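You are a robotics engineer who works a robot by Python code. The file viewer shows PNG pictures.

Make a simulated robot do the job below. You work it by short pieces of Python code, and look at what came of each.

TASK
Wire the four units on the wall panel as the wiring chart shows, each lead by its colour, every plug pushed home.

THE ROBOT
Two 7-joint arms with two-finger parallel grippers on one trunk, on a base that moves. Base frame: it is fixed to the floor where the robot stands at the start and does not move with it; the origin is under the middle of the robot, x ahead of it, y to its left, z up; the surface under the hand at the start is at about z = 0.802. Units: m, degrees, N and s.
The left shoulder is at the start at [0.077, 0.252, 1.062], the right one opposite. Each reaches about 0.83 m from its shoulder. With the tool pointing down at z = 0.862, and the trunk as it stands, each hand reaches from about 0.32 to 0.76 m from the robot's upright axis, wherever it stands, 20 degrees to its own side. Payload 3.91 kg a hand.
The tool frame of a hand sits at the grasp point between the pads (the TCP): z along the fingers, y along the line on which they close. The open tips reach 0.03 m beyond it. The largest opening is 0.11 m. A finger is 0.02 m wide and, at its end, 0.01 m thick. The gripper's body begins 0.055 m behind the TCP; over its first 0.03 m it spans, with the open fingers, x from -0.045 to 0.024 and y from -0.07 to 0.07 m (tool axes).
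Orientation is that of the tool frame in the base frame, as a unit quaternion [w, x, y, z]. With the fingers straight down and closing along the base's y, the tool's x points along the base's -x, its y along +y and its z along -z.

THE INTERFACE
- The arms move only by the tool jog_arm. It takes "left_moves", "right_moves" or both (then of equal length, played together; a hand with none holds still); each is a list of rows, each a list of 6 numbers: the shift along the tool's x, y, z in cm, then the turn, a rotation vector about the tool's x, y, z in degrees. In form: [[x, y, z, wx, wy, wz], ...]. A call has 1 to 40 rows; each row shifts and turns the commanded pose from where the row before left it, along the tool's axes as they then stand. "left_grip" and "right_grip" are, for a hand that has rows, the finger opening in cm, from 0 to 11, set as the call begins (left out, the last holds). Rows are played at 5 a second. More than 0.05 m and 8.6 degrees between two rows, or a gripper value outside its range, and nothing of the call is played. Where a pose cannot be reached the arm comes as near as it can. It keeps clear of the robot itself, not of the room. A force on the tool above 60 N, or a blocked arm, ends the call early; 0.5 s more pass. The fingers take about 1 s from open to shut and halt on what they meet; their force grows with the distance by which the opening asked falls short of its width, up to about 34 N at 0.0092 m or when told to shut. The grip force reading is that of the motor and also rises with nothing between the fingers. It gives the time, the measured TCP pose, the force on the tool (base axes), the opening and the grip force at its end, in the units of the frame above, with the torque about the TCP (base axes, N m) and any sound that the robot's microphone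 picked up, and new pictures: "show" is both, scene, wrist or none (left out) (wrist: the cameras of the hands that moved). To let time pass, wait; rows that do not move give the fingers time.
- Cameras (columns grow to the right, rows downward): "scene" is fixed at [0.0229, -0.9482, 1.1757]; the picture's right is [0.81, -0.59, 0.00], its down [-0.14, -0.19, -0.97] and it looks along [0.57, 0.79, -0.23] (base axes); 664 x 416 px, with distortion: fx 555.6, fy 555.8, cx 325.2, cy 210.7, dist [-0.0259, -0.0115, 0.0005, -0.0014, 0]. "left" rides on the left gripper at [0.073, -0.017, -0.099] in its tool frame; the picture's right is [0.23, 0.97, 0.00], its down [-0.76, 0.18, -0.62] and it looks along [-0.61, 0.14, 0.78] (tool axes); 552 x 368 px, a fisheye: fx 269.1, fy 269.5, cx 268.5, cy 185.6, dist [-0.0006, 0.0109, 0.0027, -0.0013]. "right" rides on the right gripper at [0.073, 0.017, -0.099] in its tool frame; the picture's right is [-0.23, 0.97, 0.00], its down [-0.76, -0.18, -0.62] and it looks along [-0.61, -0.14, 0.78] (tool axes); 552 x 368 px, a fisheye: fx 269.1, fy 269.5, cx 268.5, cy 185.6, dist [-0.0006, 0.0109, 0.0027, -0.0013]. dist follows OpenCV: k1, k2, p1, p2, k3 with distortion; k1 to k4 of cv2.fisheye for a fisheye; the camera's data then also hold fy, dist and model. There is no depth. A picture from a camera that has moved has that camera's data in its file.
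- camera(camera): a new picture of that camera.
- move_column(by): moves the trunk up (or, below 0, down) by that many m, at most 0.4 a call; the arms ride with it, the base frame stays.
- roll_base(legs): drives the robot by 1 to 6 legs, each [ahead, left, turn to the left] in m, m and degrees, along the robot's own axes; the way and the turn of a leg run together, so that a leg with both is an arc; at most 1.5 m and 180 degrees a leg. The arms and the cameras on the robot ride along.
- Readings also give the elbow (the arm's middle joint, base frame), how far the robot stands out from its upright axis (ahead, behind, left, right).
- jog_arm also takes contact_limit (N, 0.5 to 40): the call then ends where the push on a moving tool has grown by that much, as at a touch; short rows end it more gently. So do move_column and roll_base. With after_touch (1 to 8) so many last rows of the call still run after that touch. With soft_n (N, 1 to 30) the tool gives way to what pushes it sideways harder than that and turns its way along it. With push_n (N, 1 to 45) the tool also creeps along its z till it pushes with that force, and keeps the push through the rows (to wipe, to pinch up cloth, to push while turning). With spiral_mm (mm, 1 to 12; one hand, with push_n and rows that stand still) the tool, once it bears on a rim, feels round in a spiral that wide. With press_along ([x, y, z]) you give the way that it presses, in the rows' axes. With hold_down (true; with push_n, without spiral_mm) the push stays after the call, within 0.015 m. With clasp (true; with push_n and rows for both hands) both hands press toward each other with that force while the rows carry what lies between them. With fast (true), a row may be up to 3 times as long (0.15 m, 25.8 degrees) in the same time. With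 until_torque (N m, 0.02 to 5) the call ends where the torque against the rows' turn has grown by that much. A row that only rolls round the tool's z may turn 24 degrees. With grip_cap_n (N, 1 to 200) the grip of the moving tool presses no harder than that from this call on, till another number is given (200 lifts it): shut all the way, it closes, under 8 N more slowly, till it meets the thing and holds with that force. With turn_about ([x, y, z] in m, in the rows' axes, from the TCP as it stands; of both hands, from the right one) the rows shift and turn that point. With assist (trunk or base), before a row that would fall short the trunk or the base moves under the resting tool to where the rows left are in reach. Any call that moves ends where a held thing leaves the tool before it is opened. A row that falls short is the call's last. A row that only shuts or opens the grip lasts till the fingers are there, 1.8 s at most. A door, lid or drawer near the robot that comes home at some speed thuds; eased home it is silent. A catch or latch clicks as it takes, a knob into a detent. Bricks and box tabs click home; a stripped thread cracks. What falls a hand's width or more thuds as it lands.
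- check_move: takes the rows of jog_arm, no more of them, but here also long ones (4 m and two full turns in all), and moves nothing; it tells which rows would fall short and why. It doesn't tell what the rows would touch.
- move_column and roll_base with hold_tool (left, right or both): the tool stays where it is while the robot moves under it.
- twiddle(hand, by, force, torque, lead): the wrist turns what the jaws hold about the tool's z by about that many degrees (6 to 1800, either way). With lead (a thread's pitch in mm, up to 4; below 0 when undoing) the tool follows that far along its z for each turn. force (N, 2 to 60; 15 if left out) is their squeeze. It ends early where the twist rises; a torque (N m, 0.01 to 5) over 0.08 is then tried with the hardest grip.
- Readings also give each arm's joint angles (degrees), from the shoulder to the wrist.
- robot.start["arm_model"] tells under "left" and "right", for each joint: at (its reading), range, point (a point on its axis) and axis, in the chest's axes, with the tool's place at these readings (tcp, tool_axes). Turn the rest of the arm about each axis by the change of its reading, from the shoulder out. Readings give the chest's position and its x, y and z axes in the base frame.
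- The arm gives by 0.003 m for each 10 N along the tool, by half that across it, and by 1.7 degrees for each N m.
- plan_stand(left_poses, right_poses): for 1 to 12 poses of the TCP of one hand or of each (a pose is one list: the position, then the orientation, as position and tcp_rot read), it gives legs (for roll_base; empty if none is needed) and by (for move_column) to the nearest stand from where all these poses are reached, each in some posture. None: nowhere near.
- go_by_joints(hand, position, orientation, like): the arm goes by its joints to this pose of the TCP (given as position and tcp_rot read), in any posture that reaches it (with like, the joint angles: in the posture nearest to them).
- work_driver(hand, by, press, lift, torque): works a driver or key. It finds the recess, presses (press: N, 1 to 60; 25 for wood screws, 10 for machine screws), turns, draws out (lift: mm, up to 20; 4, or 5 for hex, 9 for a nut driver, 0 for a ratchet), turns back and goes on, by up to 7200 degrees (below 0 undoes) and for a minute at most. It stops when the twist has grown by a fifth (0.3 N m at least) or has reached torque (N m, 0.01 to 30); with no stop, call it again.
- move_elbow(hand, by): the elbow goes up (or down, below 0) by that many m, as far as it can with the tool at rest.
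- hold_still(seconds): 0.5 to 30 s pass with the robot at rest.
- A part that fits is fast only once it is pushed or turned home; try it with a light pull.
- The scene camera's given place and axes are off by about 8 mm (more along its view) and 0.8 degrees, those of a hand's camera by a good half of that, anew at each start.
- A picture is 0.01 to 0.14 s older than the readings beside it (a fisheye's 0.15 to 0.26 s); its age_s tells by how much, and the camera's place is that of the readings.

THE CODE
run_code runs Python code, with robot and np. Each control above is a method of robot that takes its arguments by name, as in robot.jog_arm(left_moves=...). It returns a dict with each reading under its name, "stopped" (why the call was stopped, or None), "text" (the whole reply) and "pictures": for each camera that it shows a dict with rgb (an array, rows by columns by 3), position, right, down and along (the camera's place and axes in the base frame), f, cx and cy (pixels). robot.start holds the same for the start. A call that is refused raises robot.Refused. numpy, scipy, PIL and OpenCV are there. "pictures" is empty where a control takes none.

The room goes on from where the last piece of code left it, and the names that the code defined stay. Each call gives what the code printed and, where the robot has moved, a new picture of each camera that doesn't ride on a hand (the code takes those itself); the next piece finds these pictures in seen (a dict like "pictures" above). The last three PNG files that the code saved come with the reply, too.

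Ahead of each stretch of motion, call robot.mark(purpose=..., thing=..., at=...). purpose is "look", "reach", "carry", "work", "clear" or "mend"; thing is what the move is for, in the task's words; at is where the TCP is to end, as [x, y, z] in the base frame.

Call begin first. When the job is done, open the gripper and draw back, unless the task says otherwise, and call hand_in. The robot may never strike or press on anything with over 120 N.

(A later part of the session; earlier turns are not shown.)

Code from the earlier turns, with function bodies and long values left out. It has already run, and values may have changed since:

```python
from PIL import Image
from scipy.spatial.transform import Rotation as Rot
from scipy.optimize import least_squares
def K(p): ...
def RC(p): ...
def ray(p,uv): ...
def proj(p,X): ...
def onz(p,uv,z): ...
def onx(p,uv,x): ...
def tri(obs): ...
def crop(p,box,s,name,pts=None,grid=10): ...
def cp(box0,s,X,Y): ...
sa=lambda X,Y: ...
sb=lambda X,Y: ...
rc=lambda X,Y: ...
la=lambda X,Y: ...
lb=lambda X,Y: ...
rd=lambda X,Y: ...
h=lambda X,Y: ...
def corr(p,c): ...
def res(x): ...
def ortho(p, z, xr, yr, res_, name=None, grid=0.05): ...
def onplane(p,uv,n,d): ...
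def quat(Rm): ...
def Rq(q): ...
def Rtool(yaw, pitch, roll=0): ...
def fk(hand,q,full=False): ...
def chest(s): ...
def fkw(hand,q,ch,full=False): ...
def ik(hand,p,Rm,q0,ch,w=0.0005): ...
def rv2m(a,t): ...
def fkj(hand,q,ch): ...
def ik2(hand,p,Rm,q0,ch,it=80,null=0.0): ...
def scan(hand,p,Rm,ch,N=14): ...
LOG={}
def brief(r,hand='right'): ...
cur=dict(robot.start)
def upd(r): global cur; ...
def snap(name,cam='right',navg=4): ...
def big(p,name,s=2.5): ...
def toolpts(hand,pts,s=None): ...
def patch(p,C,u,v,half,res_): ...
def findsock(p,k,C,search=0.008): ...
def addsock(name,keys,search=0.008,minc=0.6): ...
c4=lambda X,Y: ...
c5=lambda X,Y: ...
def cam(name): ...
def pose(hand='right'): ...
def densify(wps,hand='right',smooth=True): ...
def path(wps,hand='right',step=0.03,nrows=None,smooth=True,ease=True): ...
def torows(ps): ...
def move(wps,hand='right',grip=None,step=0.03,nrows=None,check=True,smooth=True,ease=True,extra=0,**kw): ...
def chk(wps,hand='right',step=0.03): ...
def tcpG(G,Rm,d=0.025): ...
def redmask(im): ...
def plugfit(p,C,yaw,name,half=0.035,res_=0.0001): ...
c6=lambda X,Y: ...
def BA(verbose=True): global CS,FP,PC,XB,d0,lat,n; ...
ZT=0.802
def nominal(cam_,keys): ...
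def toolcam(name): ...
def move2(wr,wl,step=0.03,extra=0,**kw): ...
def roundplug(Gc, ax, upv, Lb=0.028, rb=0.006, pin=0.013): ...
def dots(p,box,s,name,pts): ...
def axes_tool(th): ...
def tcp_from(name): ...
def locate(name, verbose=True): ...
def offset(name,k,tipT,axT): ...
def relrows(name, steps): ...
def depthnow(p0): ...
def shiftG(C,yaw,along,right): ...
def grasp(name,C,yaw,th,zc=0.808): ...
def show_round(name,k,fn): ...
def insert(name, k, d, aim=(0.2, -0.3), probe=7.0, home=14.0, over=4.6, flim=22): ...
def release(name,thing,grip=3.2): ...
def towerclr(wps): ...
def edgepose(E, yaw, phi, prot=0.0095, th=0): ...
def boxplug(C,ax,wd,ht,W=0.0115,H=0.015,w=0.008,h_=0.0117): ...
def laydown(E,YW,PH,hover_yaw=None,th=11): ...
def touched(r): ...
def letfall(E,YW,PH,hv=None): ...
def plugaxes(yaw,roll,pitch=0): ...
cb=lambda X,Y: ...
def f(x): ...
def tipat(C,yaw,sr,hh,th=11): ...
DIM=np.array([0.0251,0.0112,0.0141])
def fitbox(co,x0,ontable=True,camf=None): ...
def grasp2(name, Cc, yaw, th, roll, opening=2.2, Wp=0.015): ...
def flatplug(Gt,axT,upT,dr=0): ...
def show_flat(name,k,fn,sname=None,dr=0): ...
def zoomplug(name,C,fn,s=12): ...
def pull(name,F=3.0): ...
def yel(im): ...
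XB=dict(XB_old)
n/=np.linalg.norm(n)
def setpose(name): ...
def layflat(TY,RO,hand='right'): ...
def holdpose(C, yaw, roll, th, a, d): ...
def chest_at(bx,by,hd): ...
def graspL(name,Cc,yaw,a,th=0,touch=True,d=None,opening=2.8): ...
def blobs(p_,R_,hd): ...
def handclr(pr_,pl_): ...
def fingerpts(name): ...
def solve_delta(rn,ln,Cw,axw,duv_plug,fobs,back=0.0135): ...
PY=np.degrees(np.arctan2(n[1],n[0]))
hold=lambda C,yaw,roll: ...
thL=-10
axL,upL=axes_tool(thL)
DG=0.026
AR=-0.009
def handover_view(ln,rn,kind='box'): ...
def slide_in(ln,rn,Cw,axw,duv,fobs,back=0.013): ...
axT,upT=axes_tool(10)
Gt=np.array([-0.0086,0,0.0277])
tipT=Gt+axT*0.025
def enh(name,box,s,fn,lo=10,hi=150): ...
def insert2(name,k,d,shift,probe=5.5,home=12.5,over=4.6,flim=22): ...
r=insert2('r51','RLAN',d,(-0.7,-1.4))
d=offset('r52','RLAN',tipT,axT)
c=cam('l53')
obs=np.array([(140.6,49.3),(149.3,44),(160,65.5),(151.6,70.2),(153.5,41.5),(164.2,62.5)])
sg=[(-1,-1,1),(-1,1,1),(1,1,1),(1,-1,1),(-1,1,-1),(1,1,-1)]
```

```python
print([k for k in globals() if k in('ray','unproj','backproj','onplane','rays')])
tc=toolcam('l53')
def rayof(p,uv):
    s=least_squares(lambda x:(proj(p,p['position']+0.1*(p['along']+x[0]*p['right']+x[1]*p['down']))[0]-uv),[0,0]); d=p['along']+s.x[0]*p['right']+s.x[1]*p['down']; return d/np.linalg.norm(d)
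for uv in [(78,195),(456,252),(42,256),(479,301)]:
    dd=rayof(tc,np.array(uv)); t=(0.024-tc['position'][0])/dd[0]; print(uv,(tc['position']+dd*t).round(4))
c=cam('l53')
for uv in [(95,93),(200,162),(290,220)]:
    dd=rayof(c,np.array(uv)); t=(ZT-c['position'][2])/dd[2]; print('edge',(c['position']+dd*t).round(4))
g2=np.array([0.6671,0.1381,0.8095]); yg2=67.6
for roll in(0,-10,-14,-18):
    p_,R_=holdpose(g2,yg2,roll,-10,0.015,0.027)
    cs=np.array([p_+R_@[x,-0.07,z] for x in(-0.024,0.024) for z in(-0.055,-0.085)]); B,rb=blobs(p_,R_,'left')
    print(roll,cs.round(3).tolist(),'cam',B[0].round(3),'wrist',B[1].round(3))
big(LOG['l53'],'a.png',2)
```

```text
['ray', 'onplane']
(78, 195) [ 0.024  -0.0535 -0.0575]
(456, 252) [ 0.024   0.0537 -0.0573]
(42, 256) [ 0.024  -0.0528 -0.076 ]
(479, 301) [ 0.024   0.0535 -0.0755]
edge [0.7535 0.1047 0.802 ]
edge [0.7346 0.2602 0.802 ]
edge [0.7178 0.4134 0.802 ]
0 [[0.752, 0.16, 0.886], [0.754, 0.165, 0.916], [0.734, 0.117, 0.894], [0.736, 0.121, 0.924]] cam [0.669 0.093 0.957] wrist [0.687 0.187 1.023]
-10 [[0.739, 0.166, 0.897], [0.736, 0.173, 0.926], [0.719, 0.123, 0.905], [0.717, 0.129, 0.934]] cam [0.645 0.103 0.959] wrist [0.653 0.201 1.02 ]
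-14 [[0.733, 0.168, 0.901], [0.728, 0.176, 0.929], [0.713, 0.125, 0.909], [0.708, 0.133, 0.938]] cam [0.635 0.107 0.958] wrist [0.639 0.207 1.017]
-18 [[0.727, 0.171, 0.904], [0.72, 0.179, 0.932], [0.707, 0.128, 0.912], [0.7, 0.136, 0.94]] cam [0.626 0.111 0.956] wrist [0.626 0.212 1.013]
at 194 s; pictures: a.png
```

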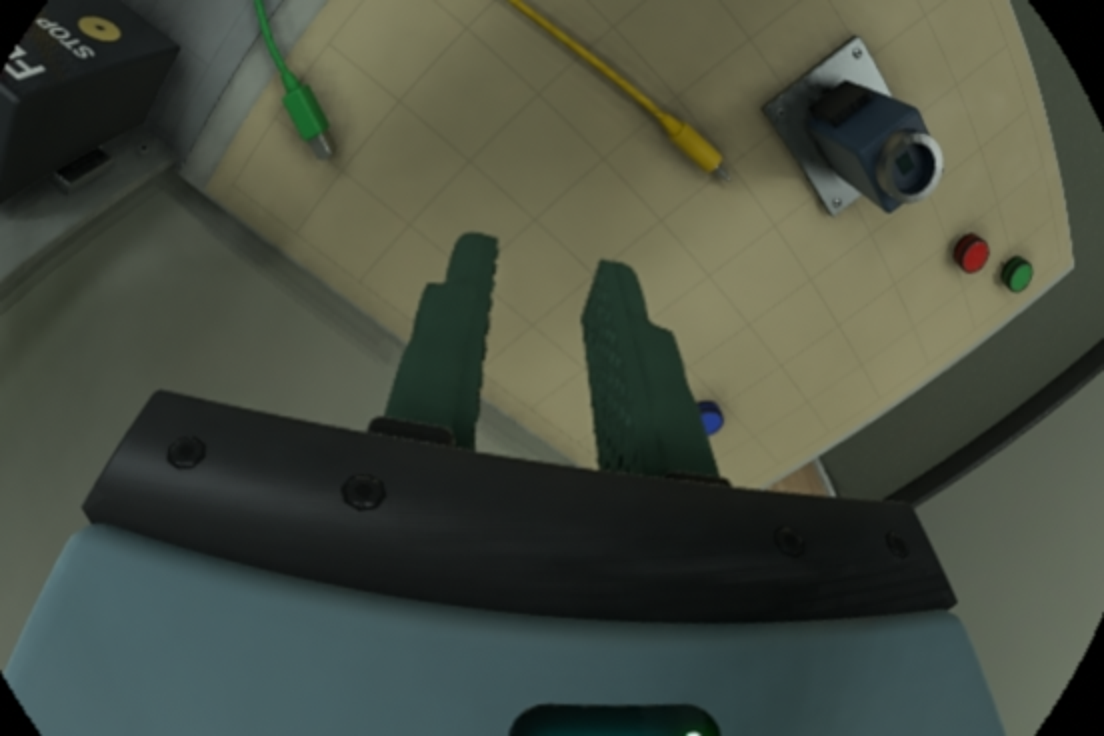

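```python
rl2=-8
tail0=XB['RLAN']-n*0.036
for H_,yh_ in [((0.615,0.07,0.97),15),((0.62,0.08,0.965),25),((0.61,0.09,0.96),20),((0.625,0.06,0.965),10)]:
    H_=np.array(H_); PL_=holdpose(H_,yh_,-45,thL,0.015,0.027); PR_=holdpose(H_,yh_,45,10,AR,DG); PRp=(PR_[0]-PR_[1][:,2]*0.04,PR_[1])
    pr,Rr=pose()
    wr_=[(pr+[-0.004,0,0.04],Rr),hold([0.652,-0.14,0.95],2,3),hold([0.645,-0.05,0.975],yh_*0.5,20),PRp,PR_]
    wl_=[holdpose(g2+[0,0,0.035],yg2,rl2,thL,0.015,0.027),holdpose(g2,yg2,rl2,thL,0.015,0.027),holdpose(g2+[-0.01,-0.01,0.05],yg2-5,rl2-5,thL,0.015,0.027),PL_]
    towerclr(wr_)
    pr_=path(wr_,'right',0.025); pl_=path(wl_,'left',nrows=len(pr_)-1)
    ax_=np.array([np.cos(np.radians(yh_)),np.sin(np.radians(yh_)),0])
    print(H_,yh_,'tail dist',np.linalg.norm(H_-ax_*0.023-tail0).round(3),handclr(pr_,pl_).min(),'Rwrist',blobs(*PRp,'right')[0][1].round(3),'Lbody',blobs(*PL_,'left')[0][4:].max(0).round(3),blobs(*PL_,'left')[0][4:].min(0).round(3),'Rbody',blobs(*PR_,'right')[0][4:].max(0).round(3),blobs(*PR_,'right')[0][4:].min(0).round(3))
    print(robot.check_move(right_moves=torows(pr_),left_moves=torows(pl_))['text'])
print('now',np.linalg.norm(g2-0.023*np.array([0.38,0.925,0])-tail0))
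```

```text
tower clearance 0.039
[0.615 0.07  0.97 ] 15 tail dist 0.299 0.049 Rwrist [ 0.61  -0.116  1.148] Lbody [0.636 0.187 1.081] [0.62  0.118 1.011] Rbody [0.615 0.024 1.08 ] [ 0.6   -0.044  1.011]
every row is in reach
tower clearance 0.05
[0.62  0.08  0.965] 25 tail dist 0.301 0.049 Rwrist [ 0.647 -0.104  1.143] Lbody [0.632 0.196 1.076] [0.605 0.131 1.006] Rbody [0.64  0.032 1.075] [ 0.613 -0.032  1.006]
every row is in reach
tower clearance 0.047
[0.61 0.09 0.96] 20 tail dist 0.312 0.049 Rwrist [ 0.621 -0.096  1.138] Lbody [0.627 0.207 1.071] [0.605 0.14  1.001] Rbody [0.62  0.043 1.07 ] [ 0.599 -0.024  1.001]
every row is in reach
tower clearance 0.036
[0.625 0.06  0.965] 10 tail dist 0.288 0.049 Rwrist [ 0.603 -0.125  1.143] Lbody [0.651 0.176 1.076] [0.64  0.106 1.006] Rbody [0.616 0.015 1.075] [ 0.605 -0.054  1.006]
every row is in reach
now 0.321771451246835
at 194 s; pictures: scene
```

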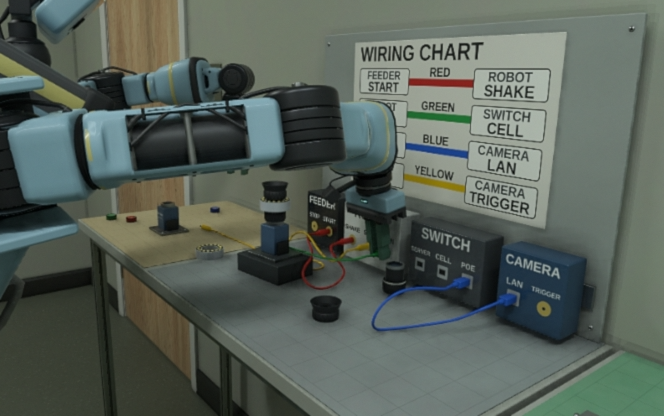

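```python
AL=0.0145; DL=0.0285
release('r52','green plug in ROBOT LAN',grip=2.8)
pr,Rr=pose()
wr=[(pr+[-0.004,0,0.04],Rr),hold([0.652,-0.15,0.95],2,3)]
PG=holdpose(g2,yg2,rl2,thL,AL,DL)
wl=[(np.array([0.635,0.195,0.93]),Rtool(52,-5,-6)),(PG[0]-PG[1][:,2]*0.035,PG[1])]
towerclr(wr)
robot.mark(purpose='reach',thing='second green plug',at=list(PG[0].round(3)))
pl_=path(wl,'left',0.026); pr_=path(wr,'right',nrows=len(pl_)-1)
r=upd(robot.jog_arm(right_moves=torows(pr_)+[[0]*6]*2,left_moves=torows(pl_)+[[0]*6]*2,left_grip=2.3)); brief(r); brief(r,'left')
snap('l54','left'); snap('r54','right')
plugfit(cam('l54'),[g2[0],g2[1],0.817],yg2,'b.png')
Image.fromarray(np.hstack([LOG['l54']['rgb'],LOG['r54']['rgb']])).resize((1656,552),Image.BICUBIC).save('c.png')
print(pose('left')[0],tcp_from('l54')[0])
```

```text
stopped None t 194.5 pos [0.6671, -0.2028, 0.8761] F [-0.4, 0.1, 0.2] T [-0.01, -0.01, -0.01] w 0.0273 gf 0.1 q [130.0, 27.1, -106.7, 69.7, 94.8, -72.9, 39.7] elbow [0.3845, -0.3772, 1.11] chest [0.0578, 0.0007, 1.0824]
  > right joints allow a turn about the tool's z of: [130.0, -210.0]
tower clearance 0.076
stopped None t 196.7 pos [0.6389, -0.1525, 0.976] F [0.1, 0.0, -0.5] T [0.03, 0.02, -0.03] w 0.0273 gf 0.1 q [138.6, 25.7, -100.5, 74.2, 100.2, -81.9, 45.6] elbow [0.3769, -0.3711, 1.1472] chest [0.0601, -0.0002, 1.0743]
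  > left joints allow a turn about the tool's z of: [270.0, -70.0]
  > right joints allow a turn about the tool's z of: [130.0, -210.0]
stopped None t 196.7 pos [0.6695, 0.1663, 0.8729] F [0.5, -0.4, -0.3] T [-0.03, -0.04, -0.03] w 0.023 gf 0.0 q [120.9, 24.4, -89.0, 60.4, 96.5, -80.1, 102.2] elbow [0.3929, 0.362, 1.0605] chest [0.0601, -0.0002, 1.0743]
  > left joints allow a turn about the tool's z of: [270.0, -70.0]
  > right joints allow a turn about the tool's z of: [130.0, -210.0]
[0.6695 0.1663 0.8729] [0.6683 0.1662 0.8718]
at 197 s; pictures: scene, b.png, c.png
```

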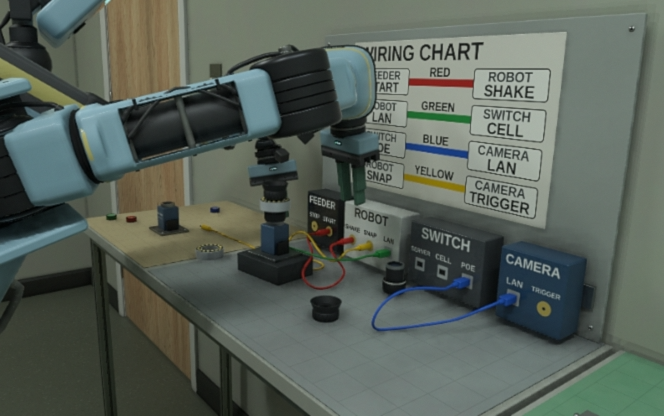

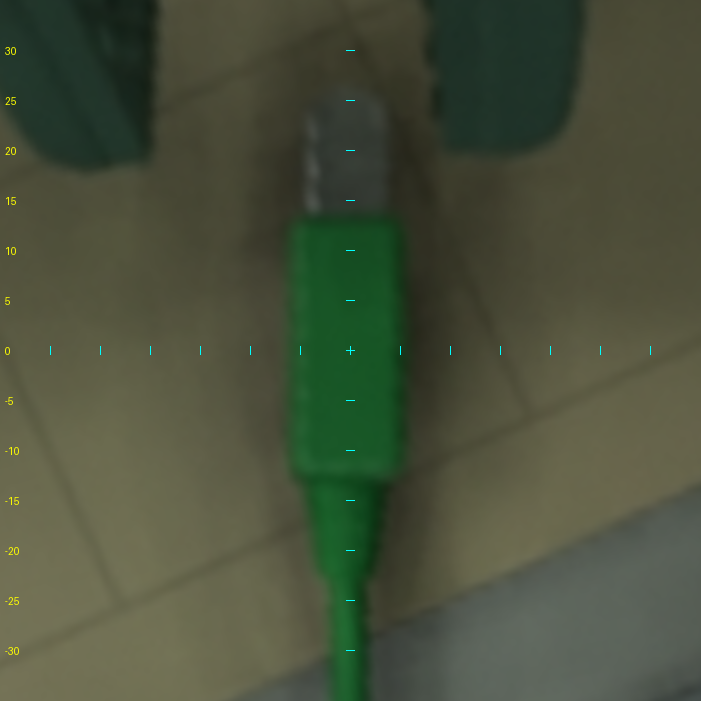

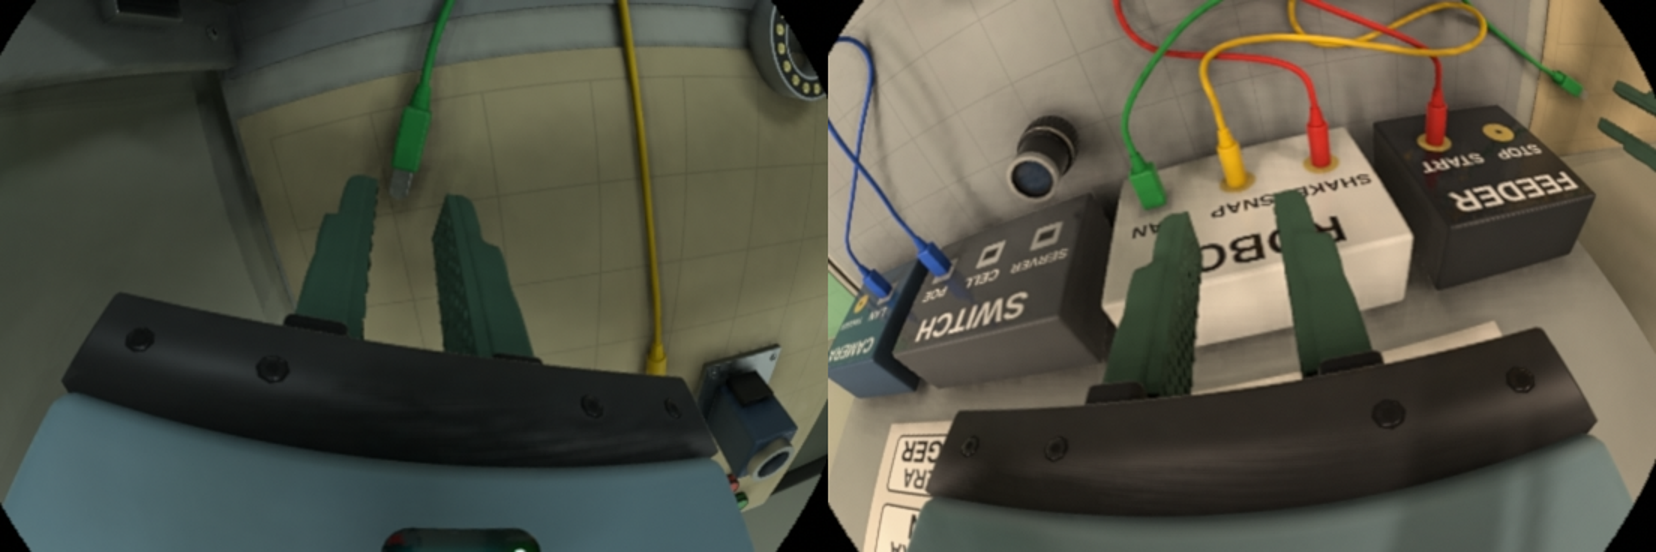

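```python
g2=shiftG(g2,yg2,0.3,-0.3)
setpose('l54'); PG=holdpose(g2,yg2,rl2,thL,AL,DL)
r=move([PG],'left',step=0.016)
if not r['stopped'] and np.linalg.norm(r['left_ft_force'])<4:
    r=upd(robot.jog_arm(left_moves=[[0]*6]*3,left_grip=0)); brief(r,'left')
GL=np.array([0,0,DL])-axL*AL
snap('l55','left',8)
pp,RR=tcp_from('l55'); c=cam('l55'); print(pp,pose('left')[0], pp+RR@GL, g2)
W=boxplug(pp+RR@GL,RR@axL,RR@np.cross(upL,axL),RR@upL)
u,v=proj(c,pp+RR@GL)[0].astype(int)
a=dots(c,(u-40,v-60,u+40,v+60),7,'b.png',proj(c,W)); b=enh('l55',(u-40,v-60,u+40,v+60),7,'b.png',0,110); b2=enh('l45',(u-40,v-60,u+40,v+60),7,'b.png',0,110)
Image.fromarray(np.hstack([np.array(a),np.array(b),np.array(b2)])).save('b.png')
```

```text
stopped None t 198.1 pos [0.6724, 0.1582, 0.8371] F [-0.4, 0.4, -0.2] T [0.0, 0.0, -0.01] w 0.023 gf 0.0 q [117.4, 22.7, -88.9, 58.1, 95.0, -77.0, 101.2] elbow [0.3951, 0.3506, 1.0416] chest [0.0601, -0.0001, 1.0743]
  > left joints allow a turn about the tool's z of: [270.0, -70.0]
err mm [ 1.7  0.2 -0.2] deg [-0.34  0.1  -0.08]
stopped None t 199.1 pos [0.6724, 0.1582, 0.837] F [0.2, -0.8, 0.0] T [0.03, -0.02, -0.01] w 0.0107 gf 34.0 q [117.4, 22.7, -88.9, 58.1, 95.0, -76.9, 101.2] elbow [0.3951, 0.3506, 1.0416] chest [0.0601, -0.0002, 1.0743]
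  > left joints allow a turn about the tool's z of: [270.0, -70.0]
[0.6716 0.1575 0.8377] [0.6724 0.1582 0.837 ] [0.6678 0.1379 0.81  ] [0.6669 0.1385 0.8095]
at 199 s; pictures: scene, b.png
```

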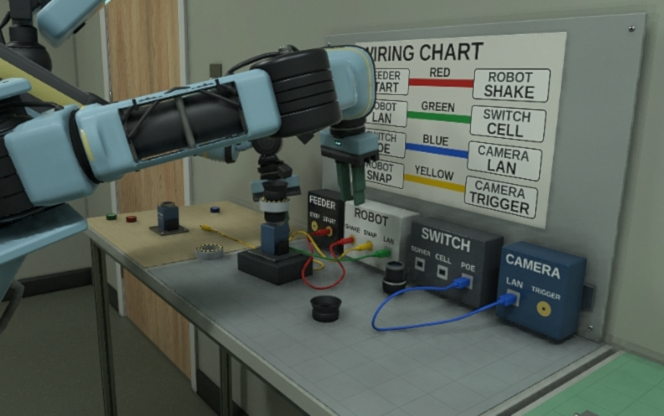

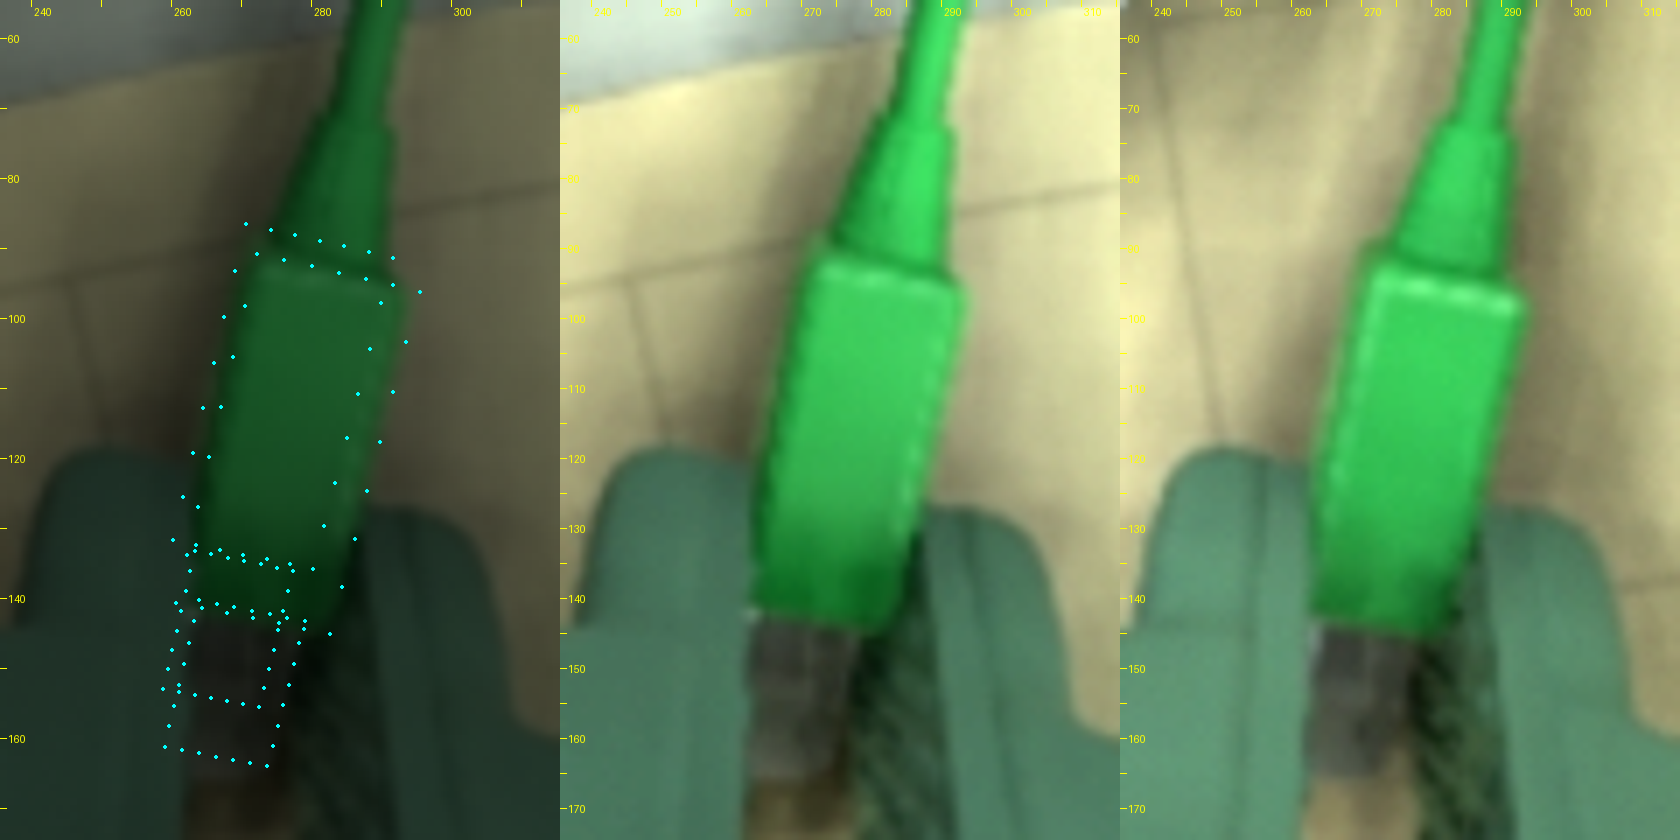

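```python
AL=0.0143; DL=0.028; GL=np.array([0,0,DL])-axL*AL
H=np.array([0.622,0.08,0.96]); yh=20; DG=0.026; AR=-0.009
PL=holdpose(H,yh,-45,thL,AL,DL); PR=holdpose(H,yh,45,10,AR,DG); PRpre=(PR[0]-PR[1][:,2]*0.04,PR[1])
wl=[holdpose(g2+[-0.008,-0.003,0.04],yg2-4,-13,thL,AL,DL),holdpose([0.637,0.11,0.915],42,-30,thL,AL,DL),PL]
wr=[holdpose([0.648,-0.05,0.98],10,22,10,AR,DG),PRpre]
towerclr(wr)
N=12; pr_=path(wr,'right',nrows=N); pl_=path(wl,'left',nrows=N); hc=handclr(pr_,pl_); print(hc)
t=robot.check_move(right_moves=torows(pr_+[PR]),left_moves=torows(pl_+[PL]))['text']; print(t)
m1,m2=max(np.linalg.norm(np.array(torows(pl_))[:,3:],axis=1)),max(np.linalg.norm(np.array(torows(pr_))[:,3:],axis=1)); print(m1,m2)
if 'every row' in t and hc.min()>0.03 and max(m1,m2)<8.5:
    robot.mark(purpose='carry',thing='second green plug to the right hand',at=list(PL[0].round(3)))
    r=upd(robot.jog_arm(right_moves=torows(pr_)+[[0]*6]*2,left_moves=torows(pl_)+[[0]*6]*2,right_grip=2.8)); brief(r); brief(r,'left')
    snap('l56','left'); snap('r56','right')
    Cw,axw,upw=handover_view('l56','r56')
    Image.fromarray(np.hstack([LOG['l56']['rgb'],LOG['r56']['rgb']])).resize((1656,552),Image.BICUBIC).save('c.png')
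```

```text
tower clearance 0.053
[0.189 0.18  0.166 0.154 0.145 0.138 0.132 0.128 0.123 0.108 0.093 0.083
 0.079]
every row is in reach
6.15139720908565 4.55404142207043
stopped None t 202.2 pos [0.619, 0.0308, 1.0073] F [0.7, 0.0, 0.6] T [0.02, -0.02, 0.02] w 0.0273 gf 0.2 q [125.8, 14.6, -81.1, 61.9, 123.2, -69.8, 28.5] elbow [0.4062, -0.3069, 1.0863] chest [0.06, -0.0009, 1.0727]
  > left joints allow a turn about the tool's z of: [230.0, -140.0]
  > right joints allow a turn about the tool's z of: [160.0, -200.0]
stopped None t 202.2 pos [0.6353, 0.1045, 0.9807] F [-0.4, -0.6, -0.3] T [0.01, 0.0, -0.01] w 0.0107 gf 33.8 q [117.2, 33.0, -72.0, 74.6, 113.8, -70.1, 53.9] elbow [0.373, 0.4092, 1.0444] chest [0.06, -0.0009, 1.0727]
  > left joints allow a turn about the tool's z of: [230.0, -140.0]
  > right joints allow a turn about the tool's z of: [160.0, -200.0]
plug [0.6238 0.0783 0.9611] axis [0.9387 0.3449 0.0021] finger px [[226.3, 52.6], [213.6, 85.9], [218.7, 53.9], [203.5, 95.3]] plug rear px [[266.4 119.9]]
at 202 s; pictures: scene, a.png, b.png, c.png
```

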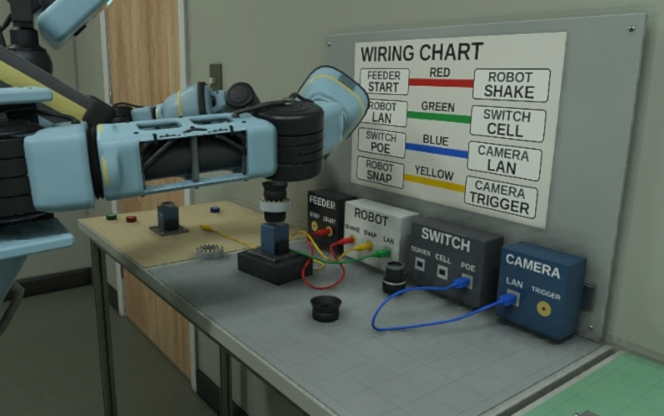

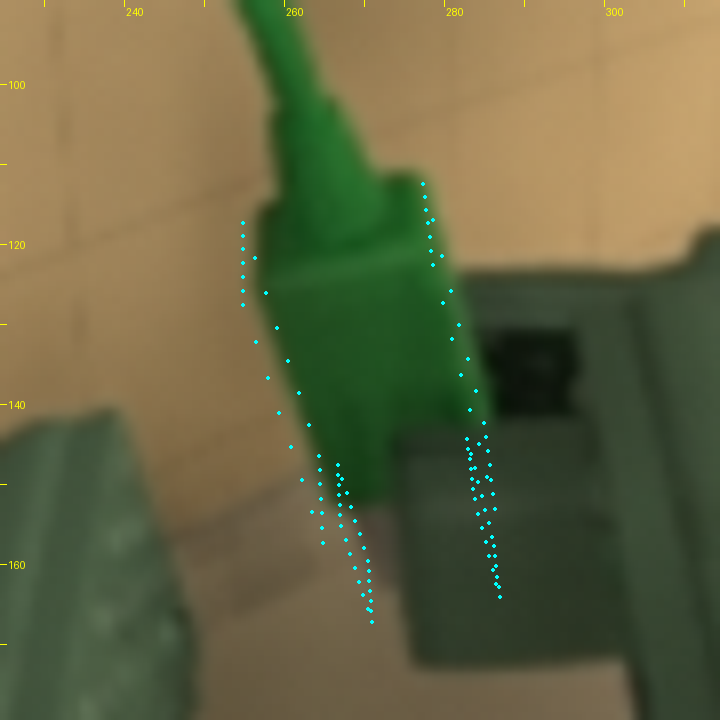

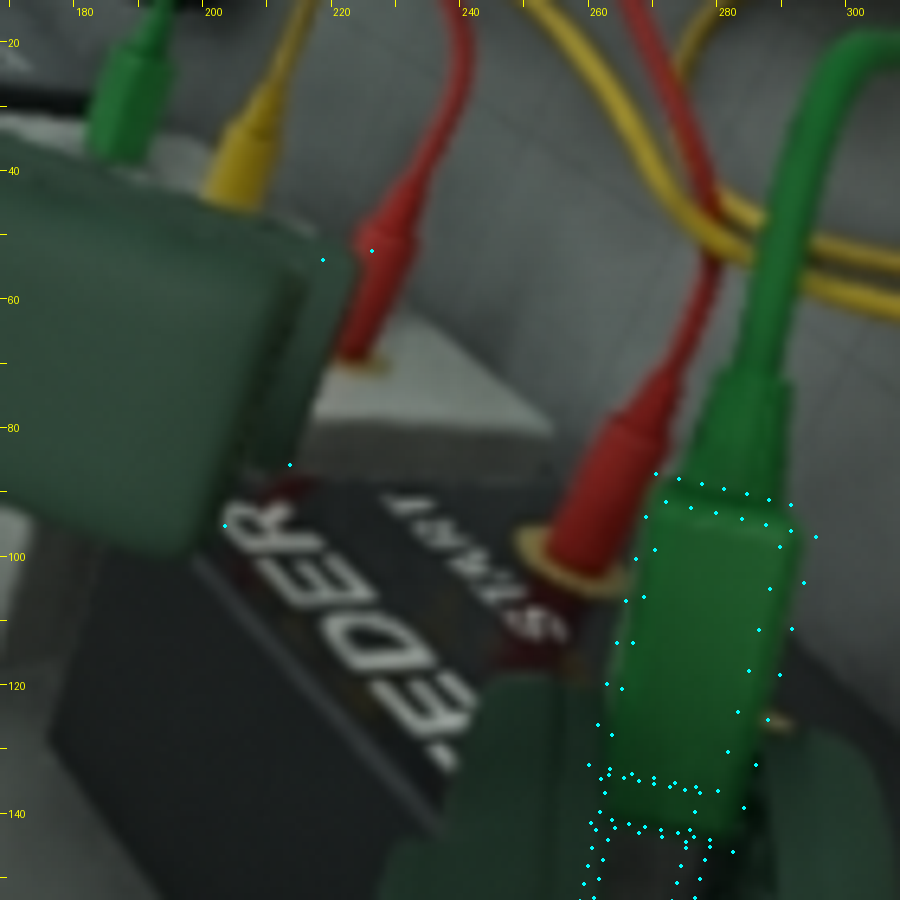

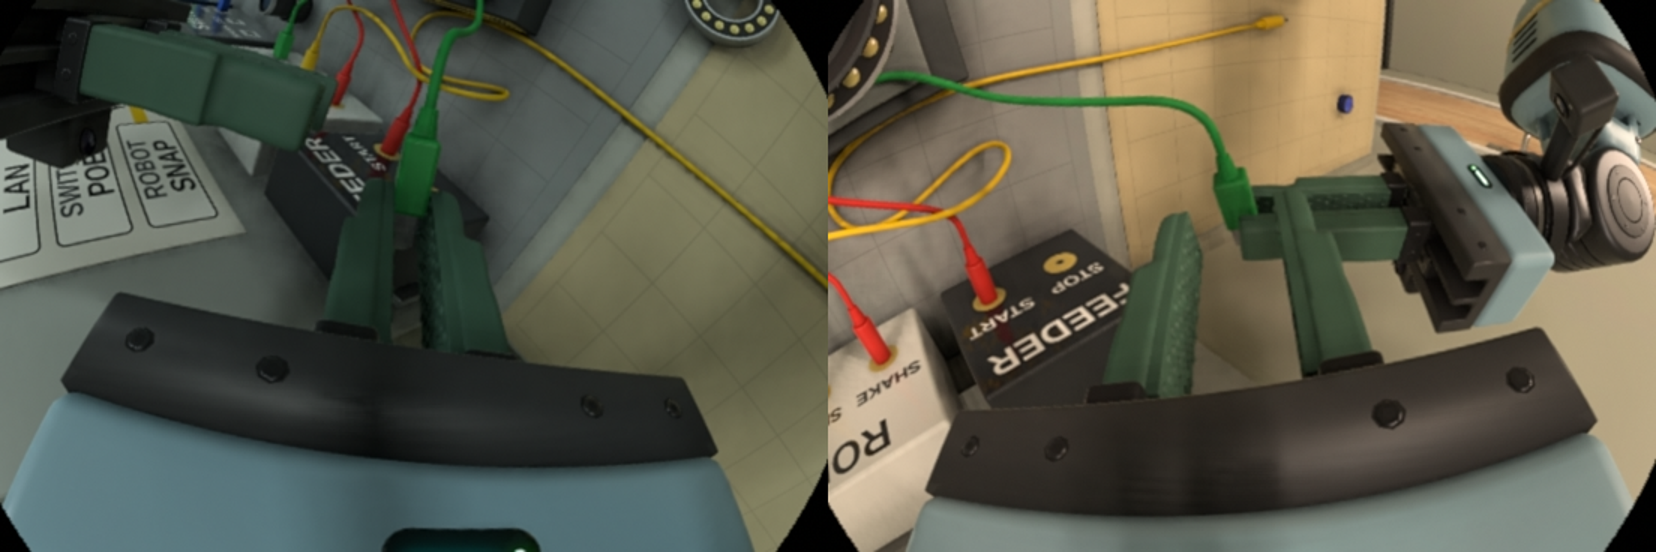

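```python
fobs=proj(cam('l56'),fingerpts('r56'))+[-2.0,0.0]
step=slide_in('l56','r56',Cw,axw,(0.8,-1.7),fobs)
print('left up axis in right tool',(tcp_from('r56')[1].T@upw).round(3))
ch=chest(cur); q=np.array(cur['right_joint angles'])
def armclr(q,ch,hand='right'):
    pp,RR,pts,J=fkj(hand,q,ch); pts=np.array(pts); T=np.array([XB['towertop'][0],XB['towertop'][1],0.978]); out=[]
    for a,b in zip(pts[:-1],pts[1:]):
        S=a+np.linspace(0,1,20)[:,None]*(b-a); h_=np.maximum(np.hypot(*(S-T)[:,:2].T)-0.028,0); v=np.maximum(S[:,2]-T[2],0); out.append(np.hypot(h_,v).min())
    return pts.round(3),np.round(out,3)
print(*armclr(q,ch),sep='\n')
q2,e1,e2,_=ik2('right',PR[0],PR[1],q,ch); print(q2.round(1),e1,e2); print(*armclr(q2,ch),sep='\n')
```

```text
right hand is off by (its tool axes, mm) [-0.5 -0.7 -1. ] [ 0.1  0.3  0.1  0.2  0.2  0.  -0.4  0.2 -0.2 -0. ]
step mm [-1.1 -1.7 40.1] axis in right tool [-0.984  0.006  0.176] want [-0.985  0.     0.174]
left up axis in right tool [ 0.006  1.    -0.001]
[[ 0.077 -0.183  1.062]
 [ 0.077 -0.253  1.062]
 [ 0.173 -0.278  1.068]
 [ 0.405 -0.308  1.087]
 [ 0.493 -0.257  1.104]
 [ 0.632 -0.106  1.141]
 [ 0.628 -0.066  1.103]]
[0.446 0.397 0.269 0.211 0.171 0.144]
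[123.4  11.4 -82.4  61.  121.8 -66.4  28.4] 0.020761945846280935 0.0033755750169838844
[[ 0.077 -0.183  1.062]
 [ 0.077 -0.253  1.062]
 [ 0.175 -0.273  1.064]
 [ 0.409 -0.29   1.072]
 [ 0.495 -0.235  1.084]
 [ 0.63  -0.077  1.11 ]
 [ 0.626 -0.038  1.072]]
[0.446 0.392 0.247 0.181 0.137 0.119]
at 202 s; pictures: none, as the robot has not moved
```

```python
def do_slide(step,thing,at):
    s=step*100
    rows=[[s[0]*0.8,s[1]*0.8,s[2]*0.15,0,0,0],[s[0]*0.2,s[1]*0.2,s[2]*0.15,0,0,0]]+[[0,0,s[2]*0.14,0,0,0]]*5
    rows=[[float(v) for v in r_] for r_ in rows]
    robot.mark(purpose='reach',thing=thing,at=list(np.round(at,3)))
    r=upd(robot.jog_arm(right_moves=rows+[[0]*6]*2,contact_limit=4)); brief(r); return r
r=do_slide(step,'second green plug in the left hand',PR[0])
snap('l57','left'); snap('r57','right')
Cw,axw,upw=handover_view('l57','r57')
pp,RR=tcp_from('r57'); print('plug in right tool',(RR.T@(Cw-pp)*1000).round(1),'want',((np.array([0,0,DG])-axT*AR)*1000).round(1))
# same view with the wanted in-hand pose
c=cam('r57'); dots(c,(225,100,325,225),7,'c.png',proj(c,pp+flatplug(Gt,axT,upT)@RR.T))
```

```text
stopped None t 204.3 pos [0.6169, 0.057, 0.9788] F [-0.2, 0.1, -0.9] T [0.01, -0.01, -0.01] w 0.0273 gf 0.0 q [123.1, 11.4, -81.7, 60.9, 120.9, -66.7, 28.8] elbow [0.409, -0.288, 1.0698] chest [0.0599, -0.0009, 1.0727]
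  > right joints allow a turn about the tool's z of: [160.0, -200.0]
plug [0.6237 0.0782 0.9611] axis [0.9385 0.3453 0.0022] finger px [[295.3, 80.7], [281.0, 111.9], [304.2, 88.8], [286.4, 126.7]] plug rear px [[269.1 152.4]]
plug in right tool [-10.   -0.7  26. ] want [-8.9  0.  27.6]
at 204 s; pictures: scene, a.png, b.png, c.png
```

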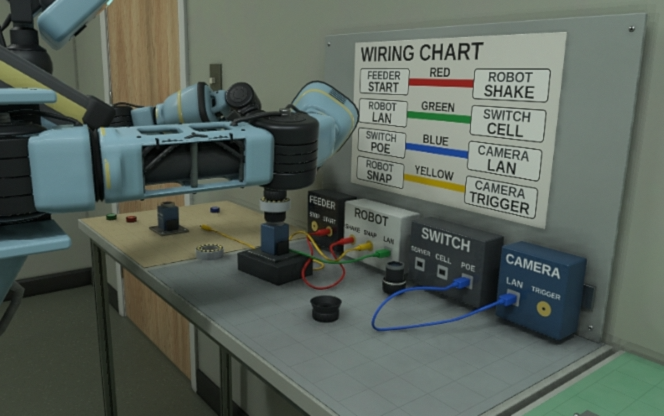

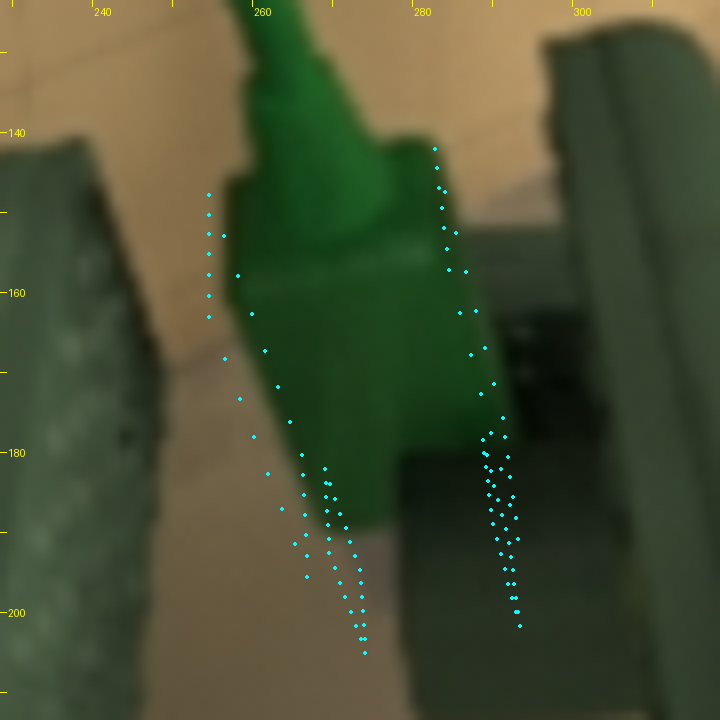

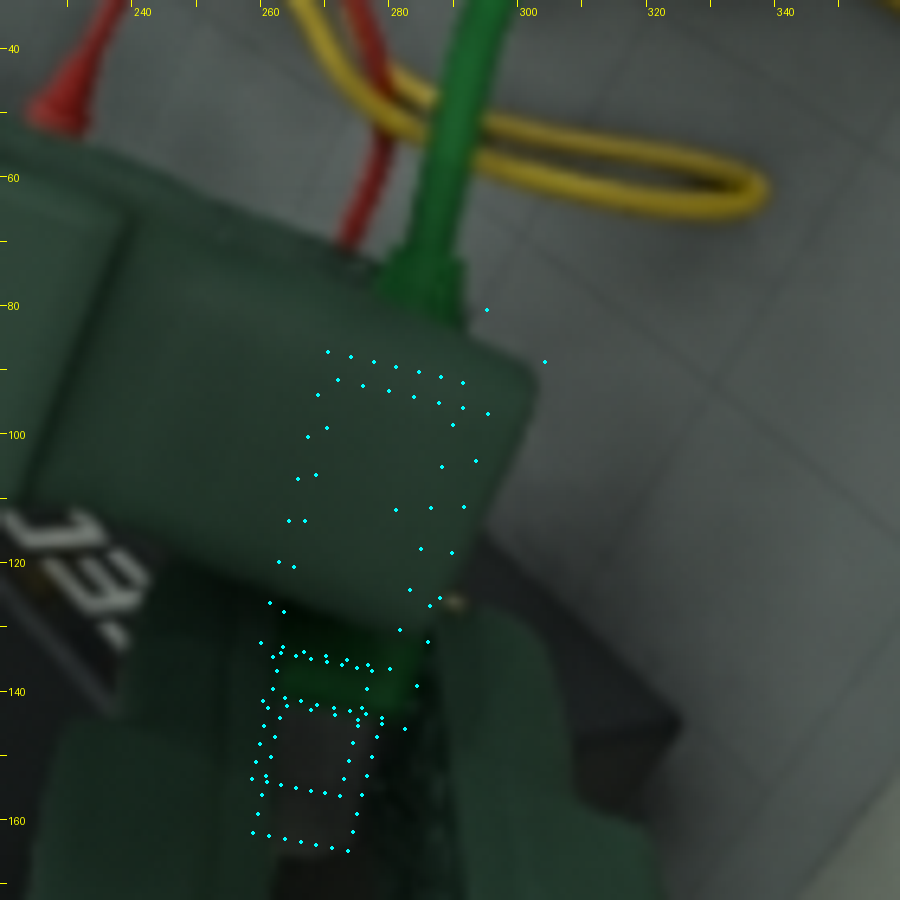

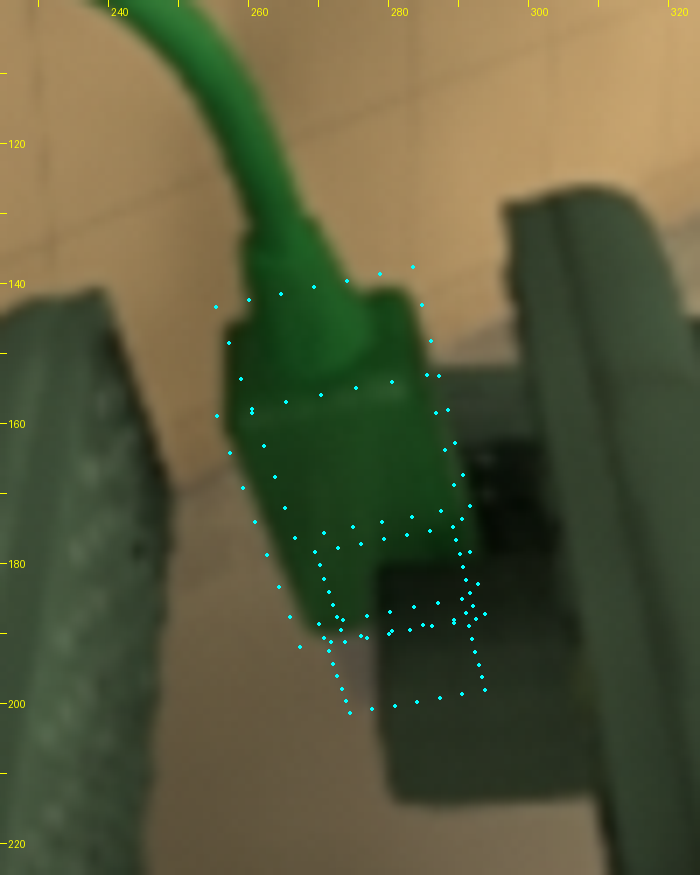

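```python
r=upd(robot.jog_arm(right_moves=[[0]*6]*3,right_grip=0)); brief(r); brief(r,'left')
if 0.0133<r['right_gripper_width']<0.0145:
    pl,Rl=pose('left')
    robot.mark(purpose='clear',thing='second green plug, passed to the right hand',at=list((pl-Rl[:,2]*0.035).round(3)))
    r=upd(robot.jog_arm(left_moves=[[0]*6,[0]*6,[-0.2,0,-0.5,0,0,0],[-0.2,0,-1.3,0,0,0],[0,0,-1.7,0,0,0]],left_grip=2.4)); brief(r,'left')
snap('r58','right',8); snap('l58','left',8); pp,RR=tcp_from('r58'); c=cam('r58')
a=dots(c,(235,110,315,215),7,'a.png',proj(c,pp+flatplug(Gt,axT,upT)@RR.T)); b=enh('r58',(235,110,315,215),7,'a.png',0,130); b2=enh('r49',(235,110,315,215),7,'a.png',0,130)
Image.fromarray(np.hstack([np.array(a),np.array(b),np.array(b2)])).save('a.png')
W=pp+flatplug(Gt,axT,upT)@RR.T; cL=cam('l58'); u,v=proj(cL,pp+RR@Gt)[0].astype(int)
dots(cL,(u-50,v-50,u+50,v+50),8,'b.png',proj(cL,np.vstack([W,fingerpts('r58')])))
```

```text
stopped None t 205.3 pos [0.6169, 0.0569, 0.9788] F [-1.0, -0.3, 0.5] T [-0.03, 0.02, 0.02] w 0.0142 gf 34.2 q [123.1, 11.5, -81.7, 61.0, 120.9, -66.7, 28.8] elbow [0.409, -0.288, 1.0698] chest [0.06, -0.0009, 1.0727]
  > right joints allow a turn about the tool's z of: [160.0, -200.0]
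stopped None t 205.3 pos [0.6353, 0.1046, 0.9807] F [-0.4, 1.3, 0.3] T [0.03, 0.03, 0.02] w 0.0107 gf 34.2 q [117.2, 33.0, -72.0, 74.6, 113.7, -70.1, 53.9] elbow [0.374, 0.4088, 1.0452] chest [0.06, -0.0009, 1.0727]
  > right joints allow a turn about the tool's z of: [160.0, -200.0]
stopped None t 207.1 pos [0.6346, 0.1305, 1.0041] F [-0.7, 0.0, -0.8] T [-0.03, -0.02, -0.02] w 0.0239 gf 0.1 q [118.7, 35.0, -70.3, 73.6, 115.1, -73.9, 52.8] elbow [0.3649, 0.4194, 1.055] chest [0.0599, -0.001, 1.0727]
  > left joints allow a turn about the tool's z of: [220.0, -140.0]
at 207 s; pictures: scene, a.png, b.png
```

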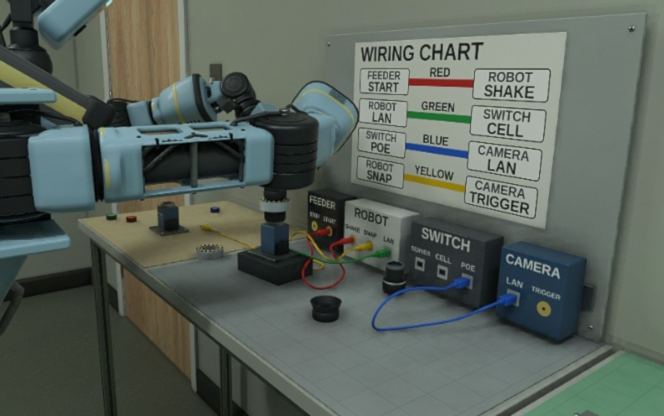

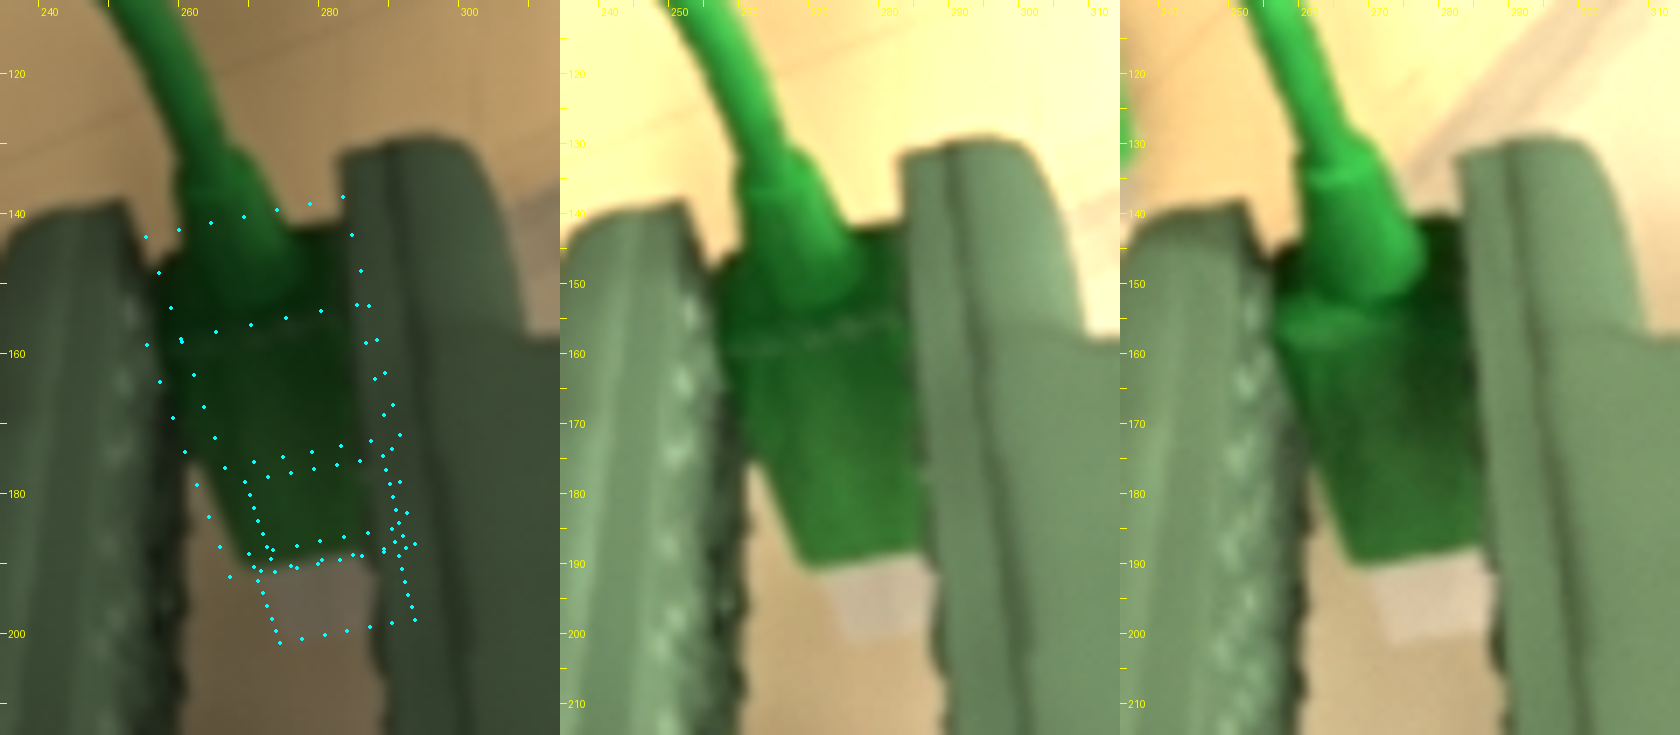

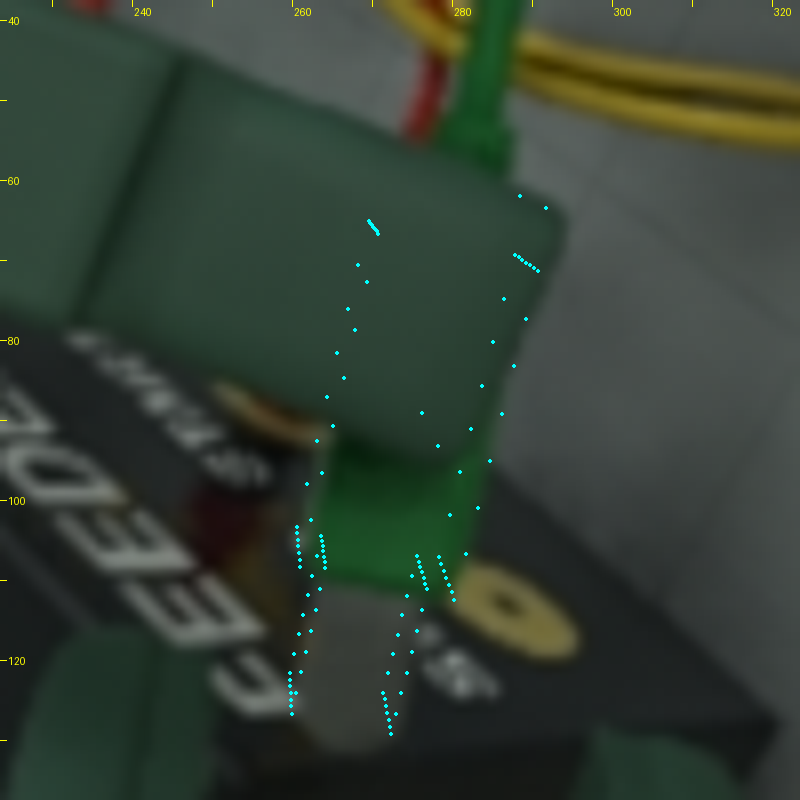

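```python
pre=XB['CELL']-n*0.031
wr=[hold([0.643,0.01,0.955],10,24),hold([0.652,-0.09,0.945],2,5),hold([0.658,-0.24,0.925],PY,0),hold(pre+[-0.004,0.004,0.04],PY,0),hold(pre,PY,0)]
y1=np.array([0.5399,0.2876,0.808]); yy=100
wl=[(np.array([0.605,0.19,1.01]),Rtool(45,-6,-25)),(np.array([0.555,0.28,0.95]),Rtool(88,0,-3)),holdpose(y1+[0,0,0.06],yy,0,0,0.0145,0.026)]
towerclr(wr)
pr_=path(wr,'right',0.026); pl_=path(wl,'left',nrows=len(pr_)-1); hc=handclr(pr_,pl_); print(len(pr_),hc)
t=robot.check_move(right_moves=torows(pr_),left_moves=torows(pl_))['text']; print(t)
m1,m2=max(np.linalg.norm(np.array(torows(pl_))[:,3:],axis=1)),max(np.linalg.norm(np.array(torows(pr_))[:,3:],axis=1)); print(m1,m2)
if 'every row' in t and hc.min()>0.03 and max(m1,m2)<8.5:
    robot.mark(purpose='carry',thing='second green plug to SWITCH CELL',at=list(wr[-1][0].round(3)))
    r=move2(wr,wl,step=0.026,extra=2)
    snap('r59','right',8); snap('l59','left'); snap('s59','scene')
    addsock('r59',['SERVER','TRIG','CELL','STOP']); locate('r59'); d=offset('r59','CELL',tipT,axT)
    show_flat('r59','CELL','a.png','s59')
    Image.fromarray(np.hstack([LOG['l59']['rgb'],LOG['r59']['rgb']])).resize((1656,552),Image.BICUBIC).save('c.png')
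```

```text
tower clearance 0.053
22 [0.078 0.081 0.088 0.1   0.113 0.129 0.149 0.172 0.191 0.207 0.23  0.254
 0.278 0.303 0.329 0.357 0.392 0.424 0.451 0.466 0.474 0.477]
every row is in reach
5.0763096356742325 5.6837851678116404
stopped None t 211.7 pos [0.6546, -0.3348, 0.8711] F [-0.1, -0.2, 0.1] T [-0.03, 0.0, 0.01] w 0.0142 gf 34.3 q [131.1, 42.6, -106.9, 72.5, 95.6, -72.5, 27.0] elbow [0.34, -0.453, 1.0971] chest [0.0603, 0.0005, 1.0756]
  > left joints allow a turn about the tool's z of: [310.0, -20.0]
  > right joints allow a turn about the tool's z of: [140.0, -190.0]
stopped None t 211.7 pos [0.5369, 0.3013, 0.8935] F [-0.1, -0.1, 0.8] T [0.02, 0.0, -0.01] w 0.0239 gf 0.0 q [127.1, 52.8, -93.8, 98.5, 93.0, -90.0, 145.8] elbow [0.2968, 0.4984, 1.0841] chest [0.0603, 0.0005, 1.0756]
  > left joints allow a turn about the tool's z of: [310.0, -20.0]
  > right joints allow a turn about the tool's z of: [140.0, -190.0]
r59 SERVER [367.5 190.8] 0.96 [-1.6  1.2]
r59 TRIG [ 69.7 241.3] 0.96 [0.4 0.4]
r59 CELL [283.5 206.8] 0.69 [-0.2  1.2]
r59 STOP [624.3 138. ] 0.0 [-8. -8.]
r59 shift [-0.2  0.9  1.2] [-0.04 -0.09  0.15] res [[-0.5, 0.1], [-0.1, -0.1], [0.7, 0.0]]
tip rel. socket (depth, left, up) mm [-5.9  1.1 -4.8] axis (left, up) deg [-0.51  0.07] roll 0.58
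at 212 s; pictures: scene, a.png, c.png
```

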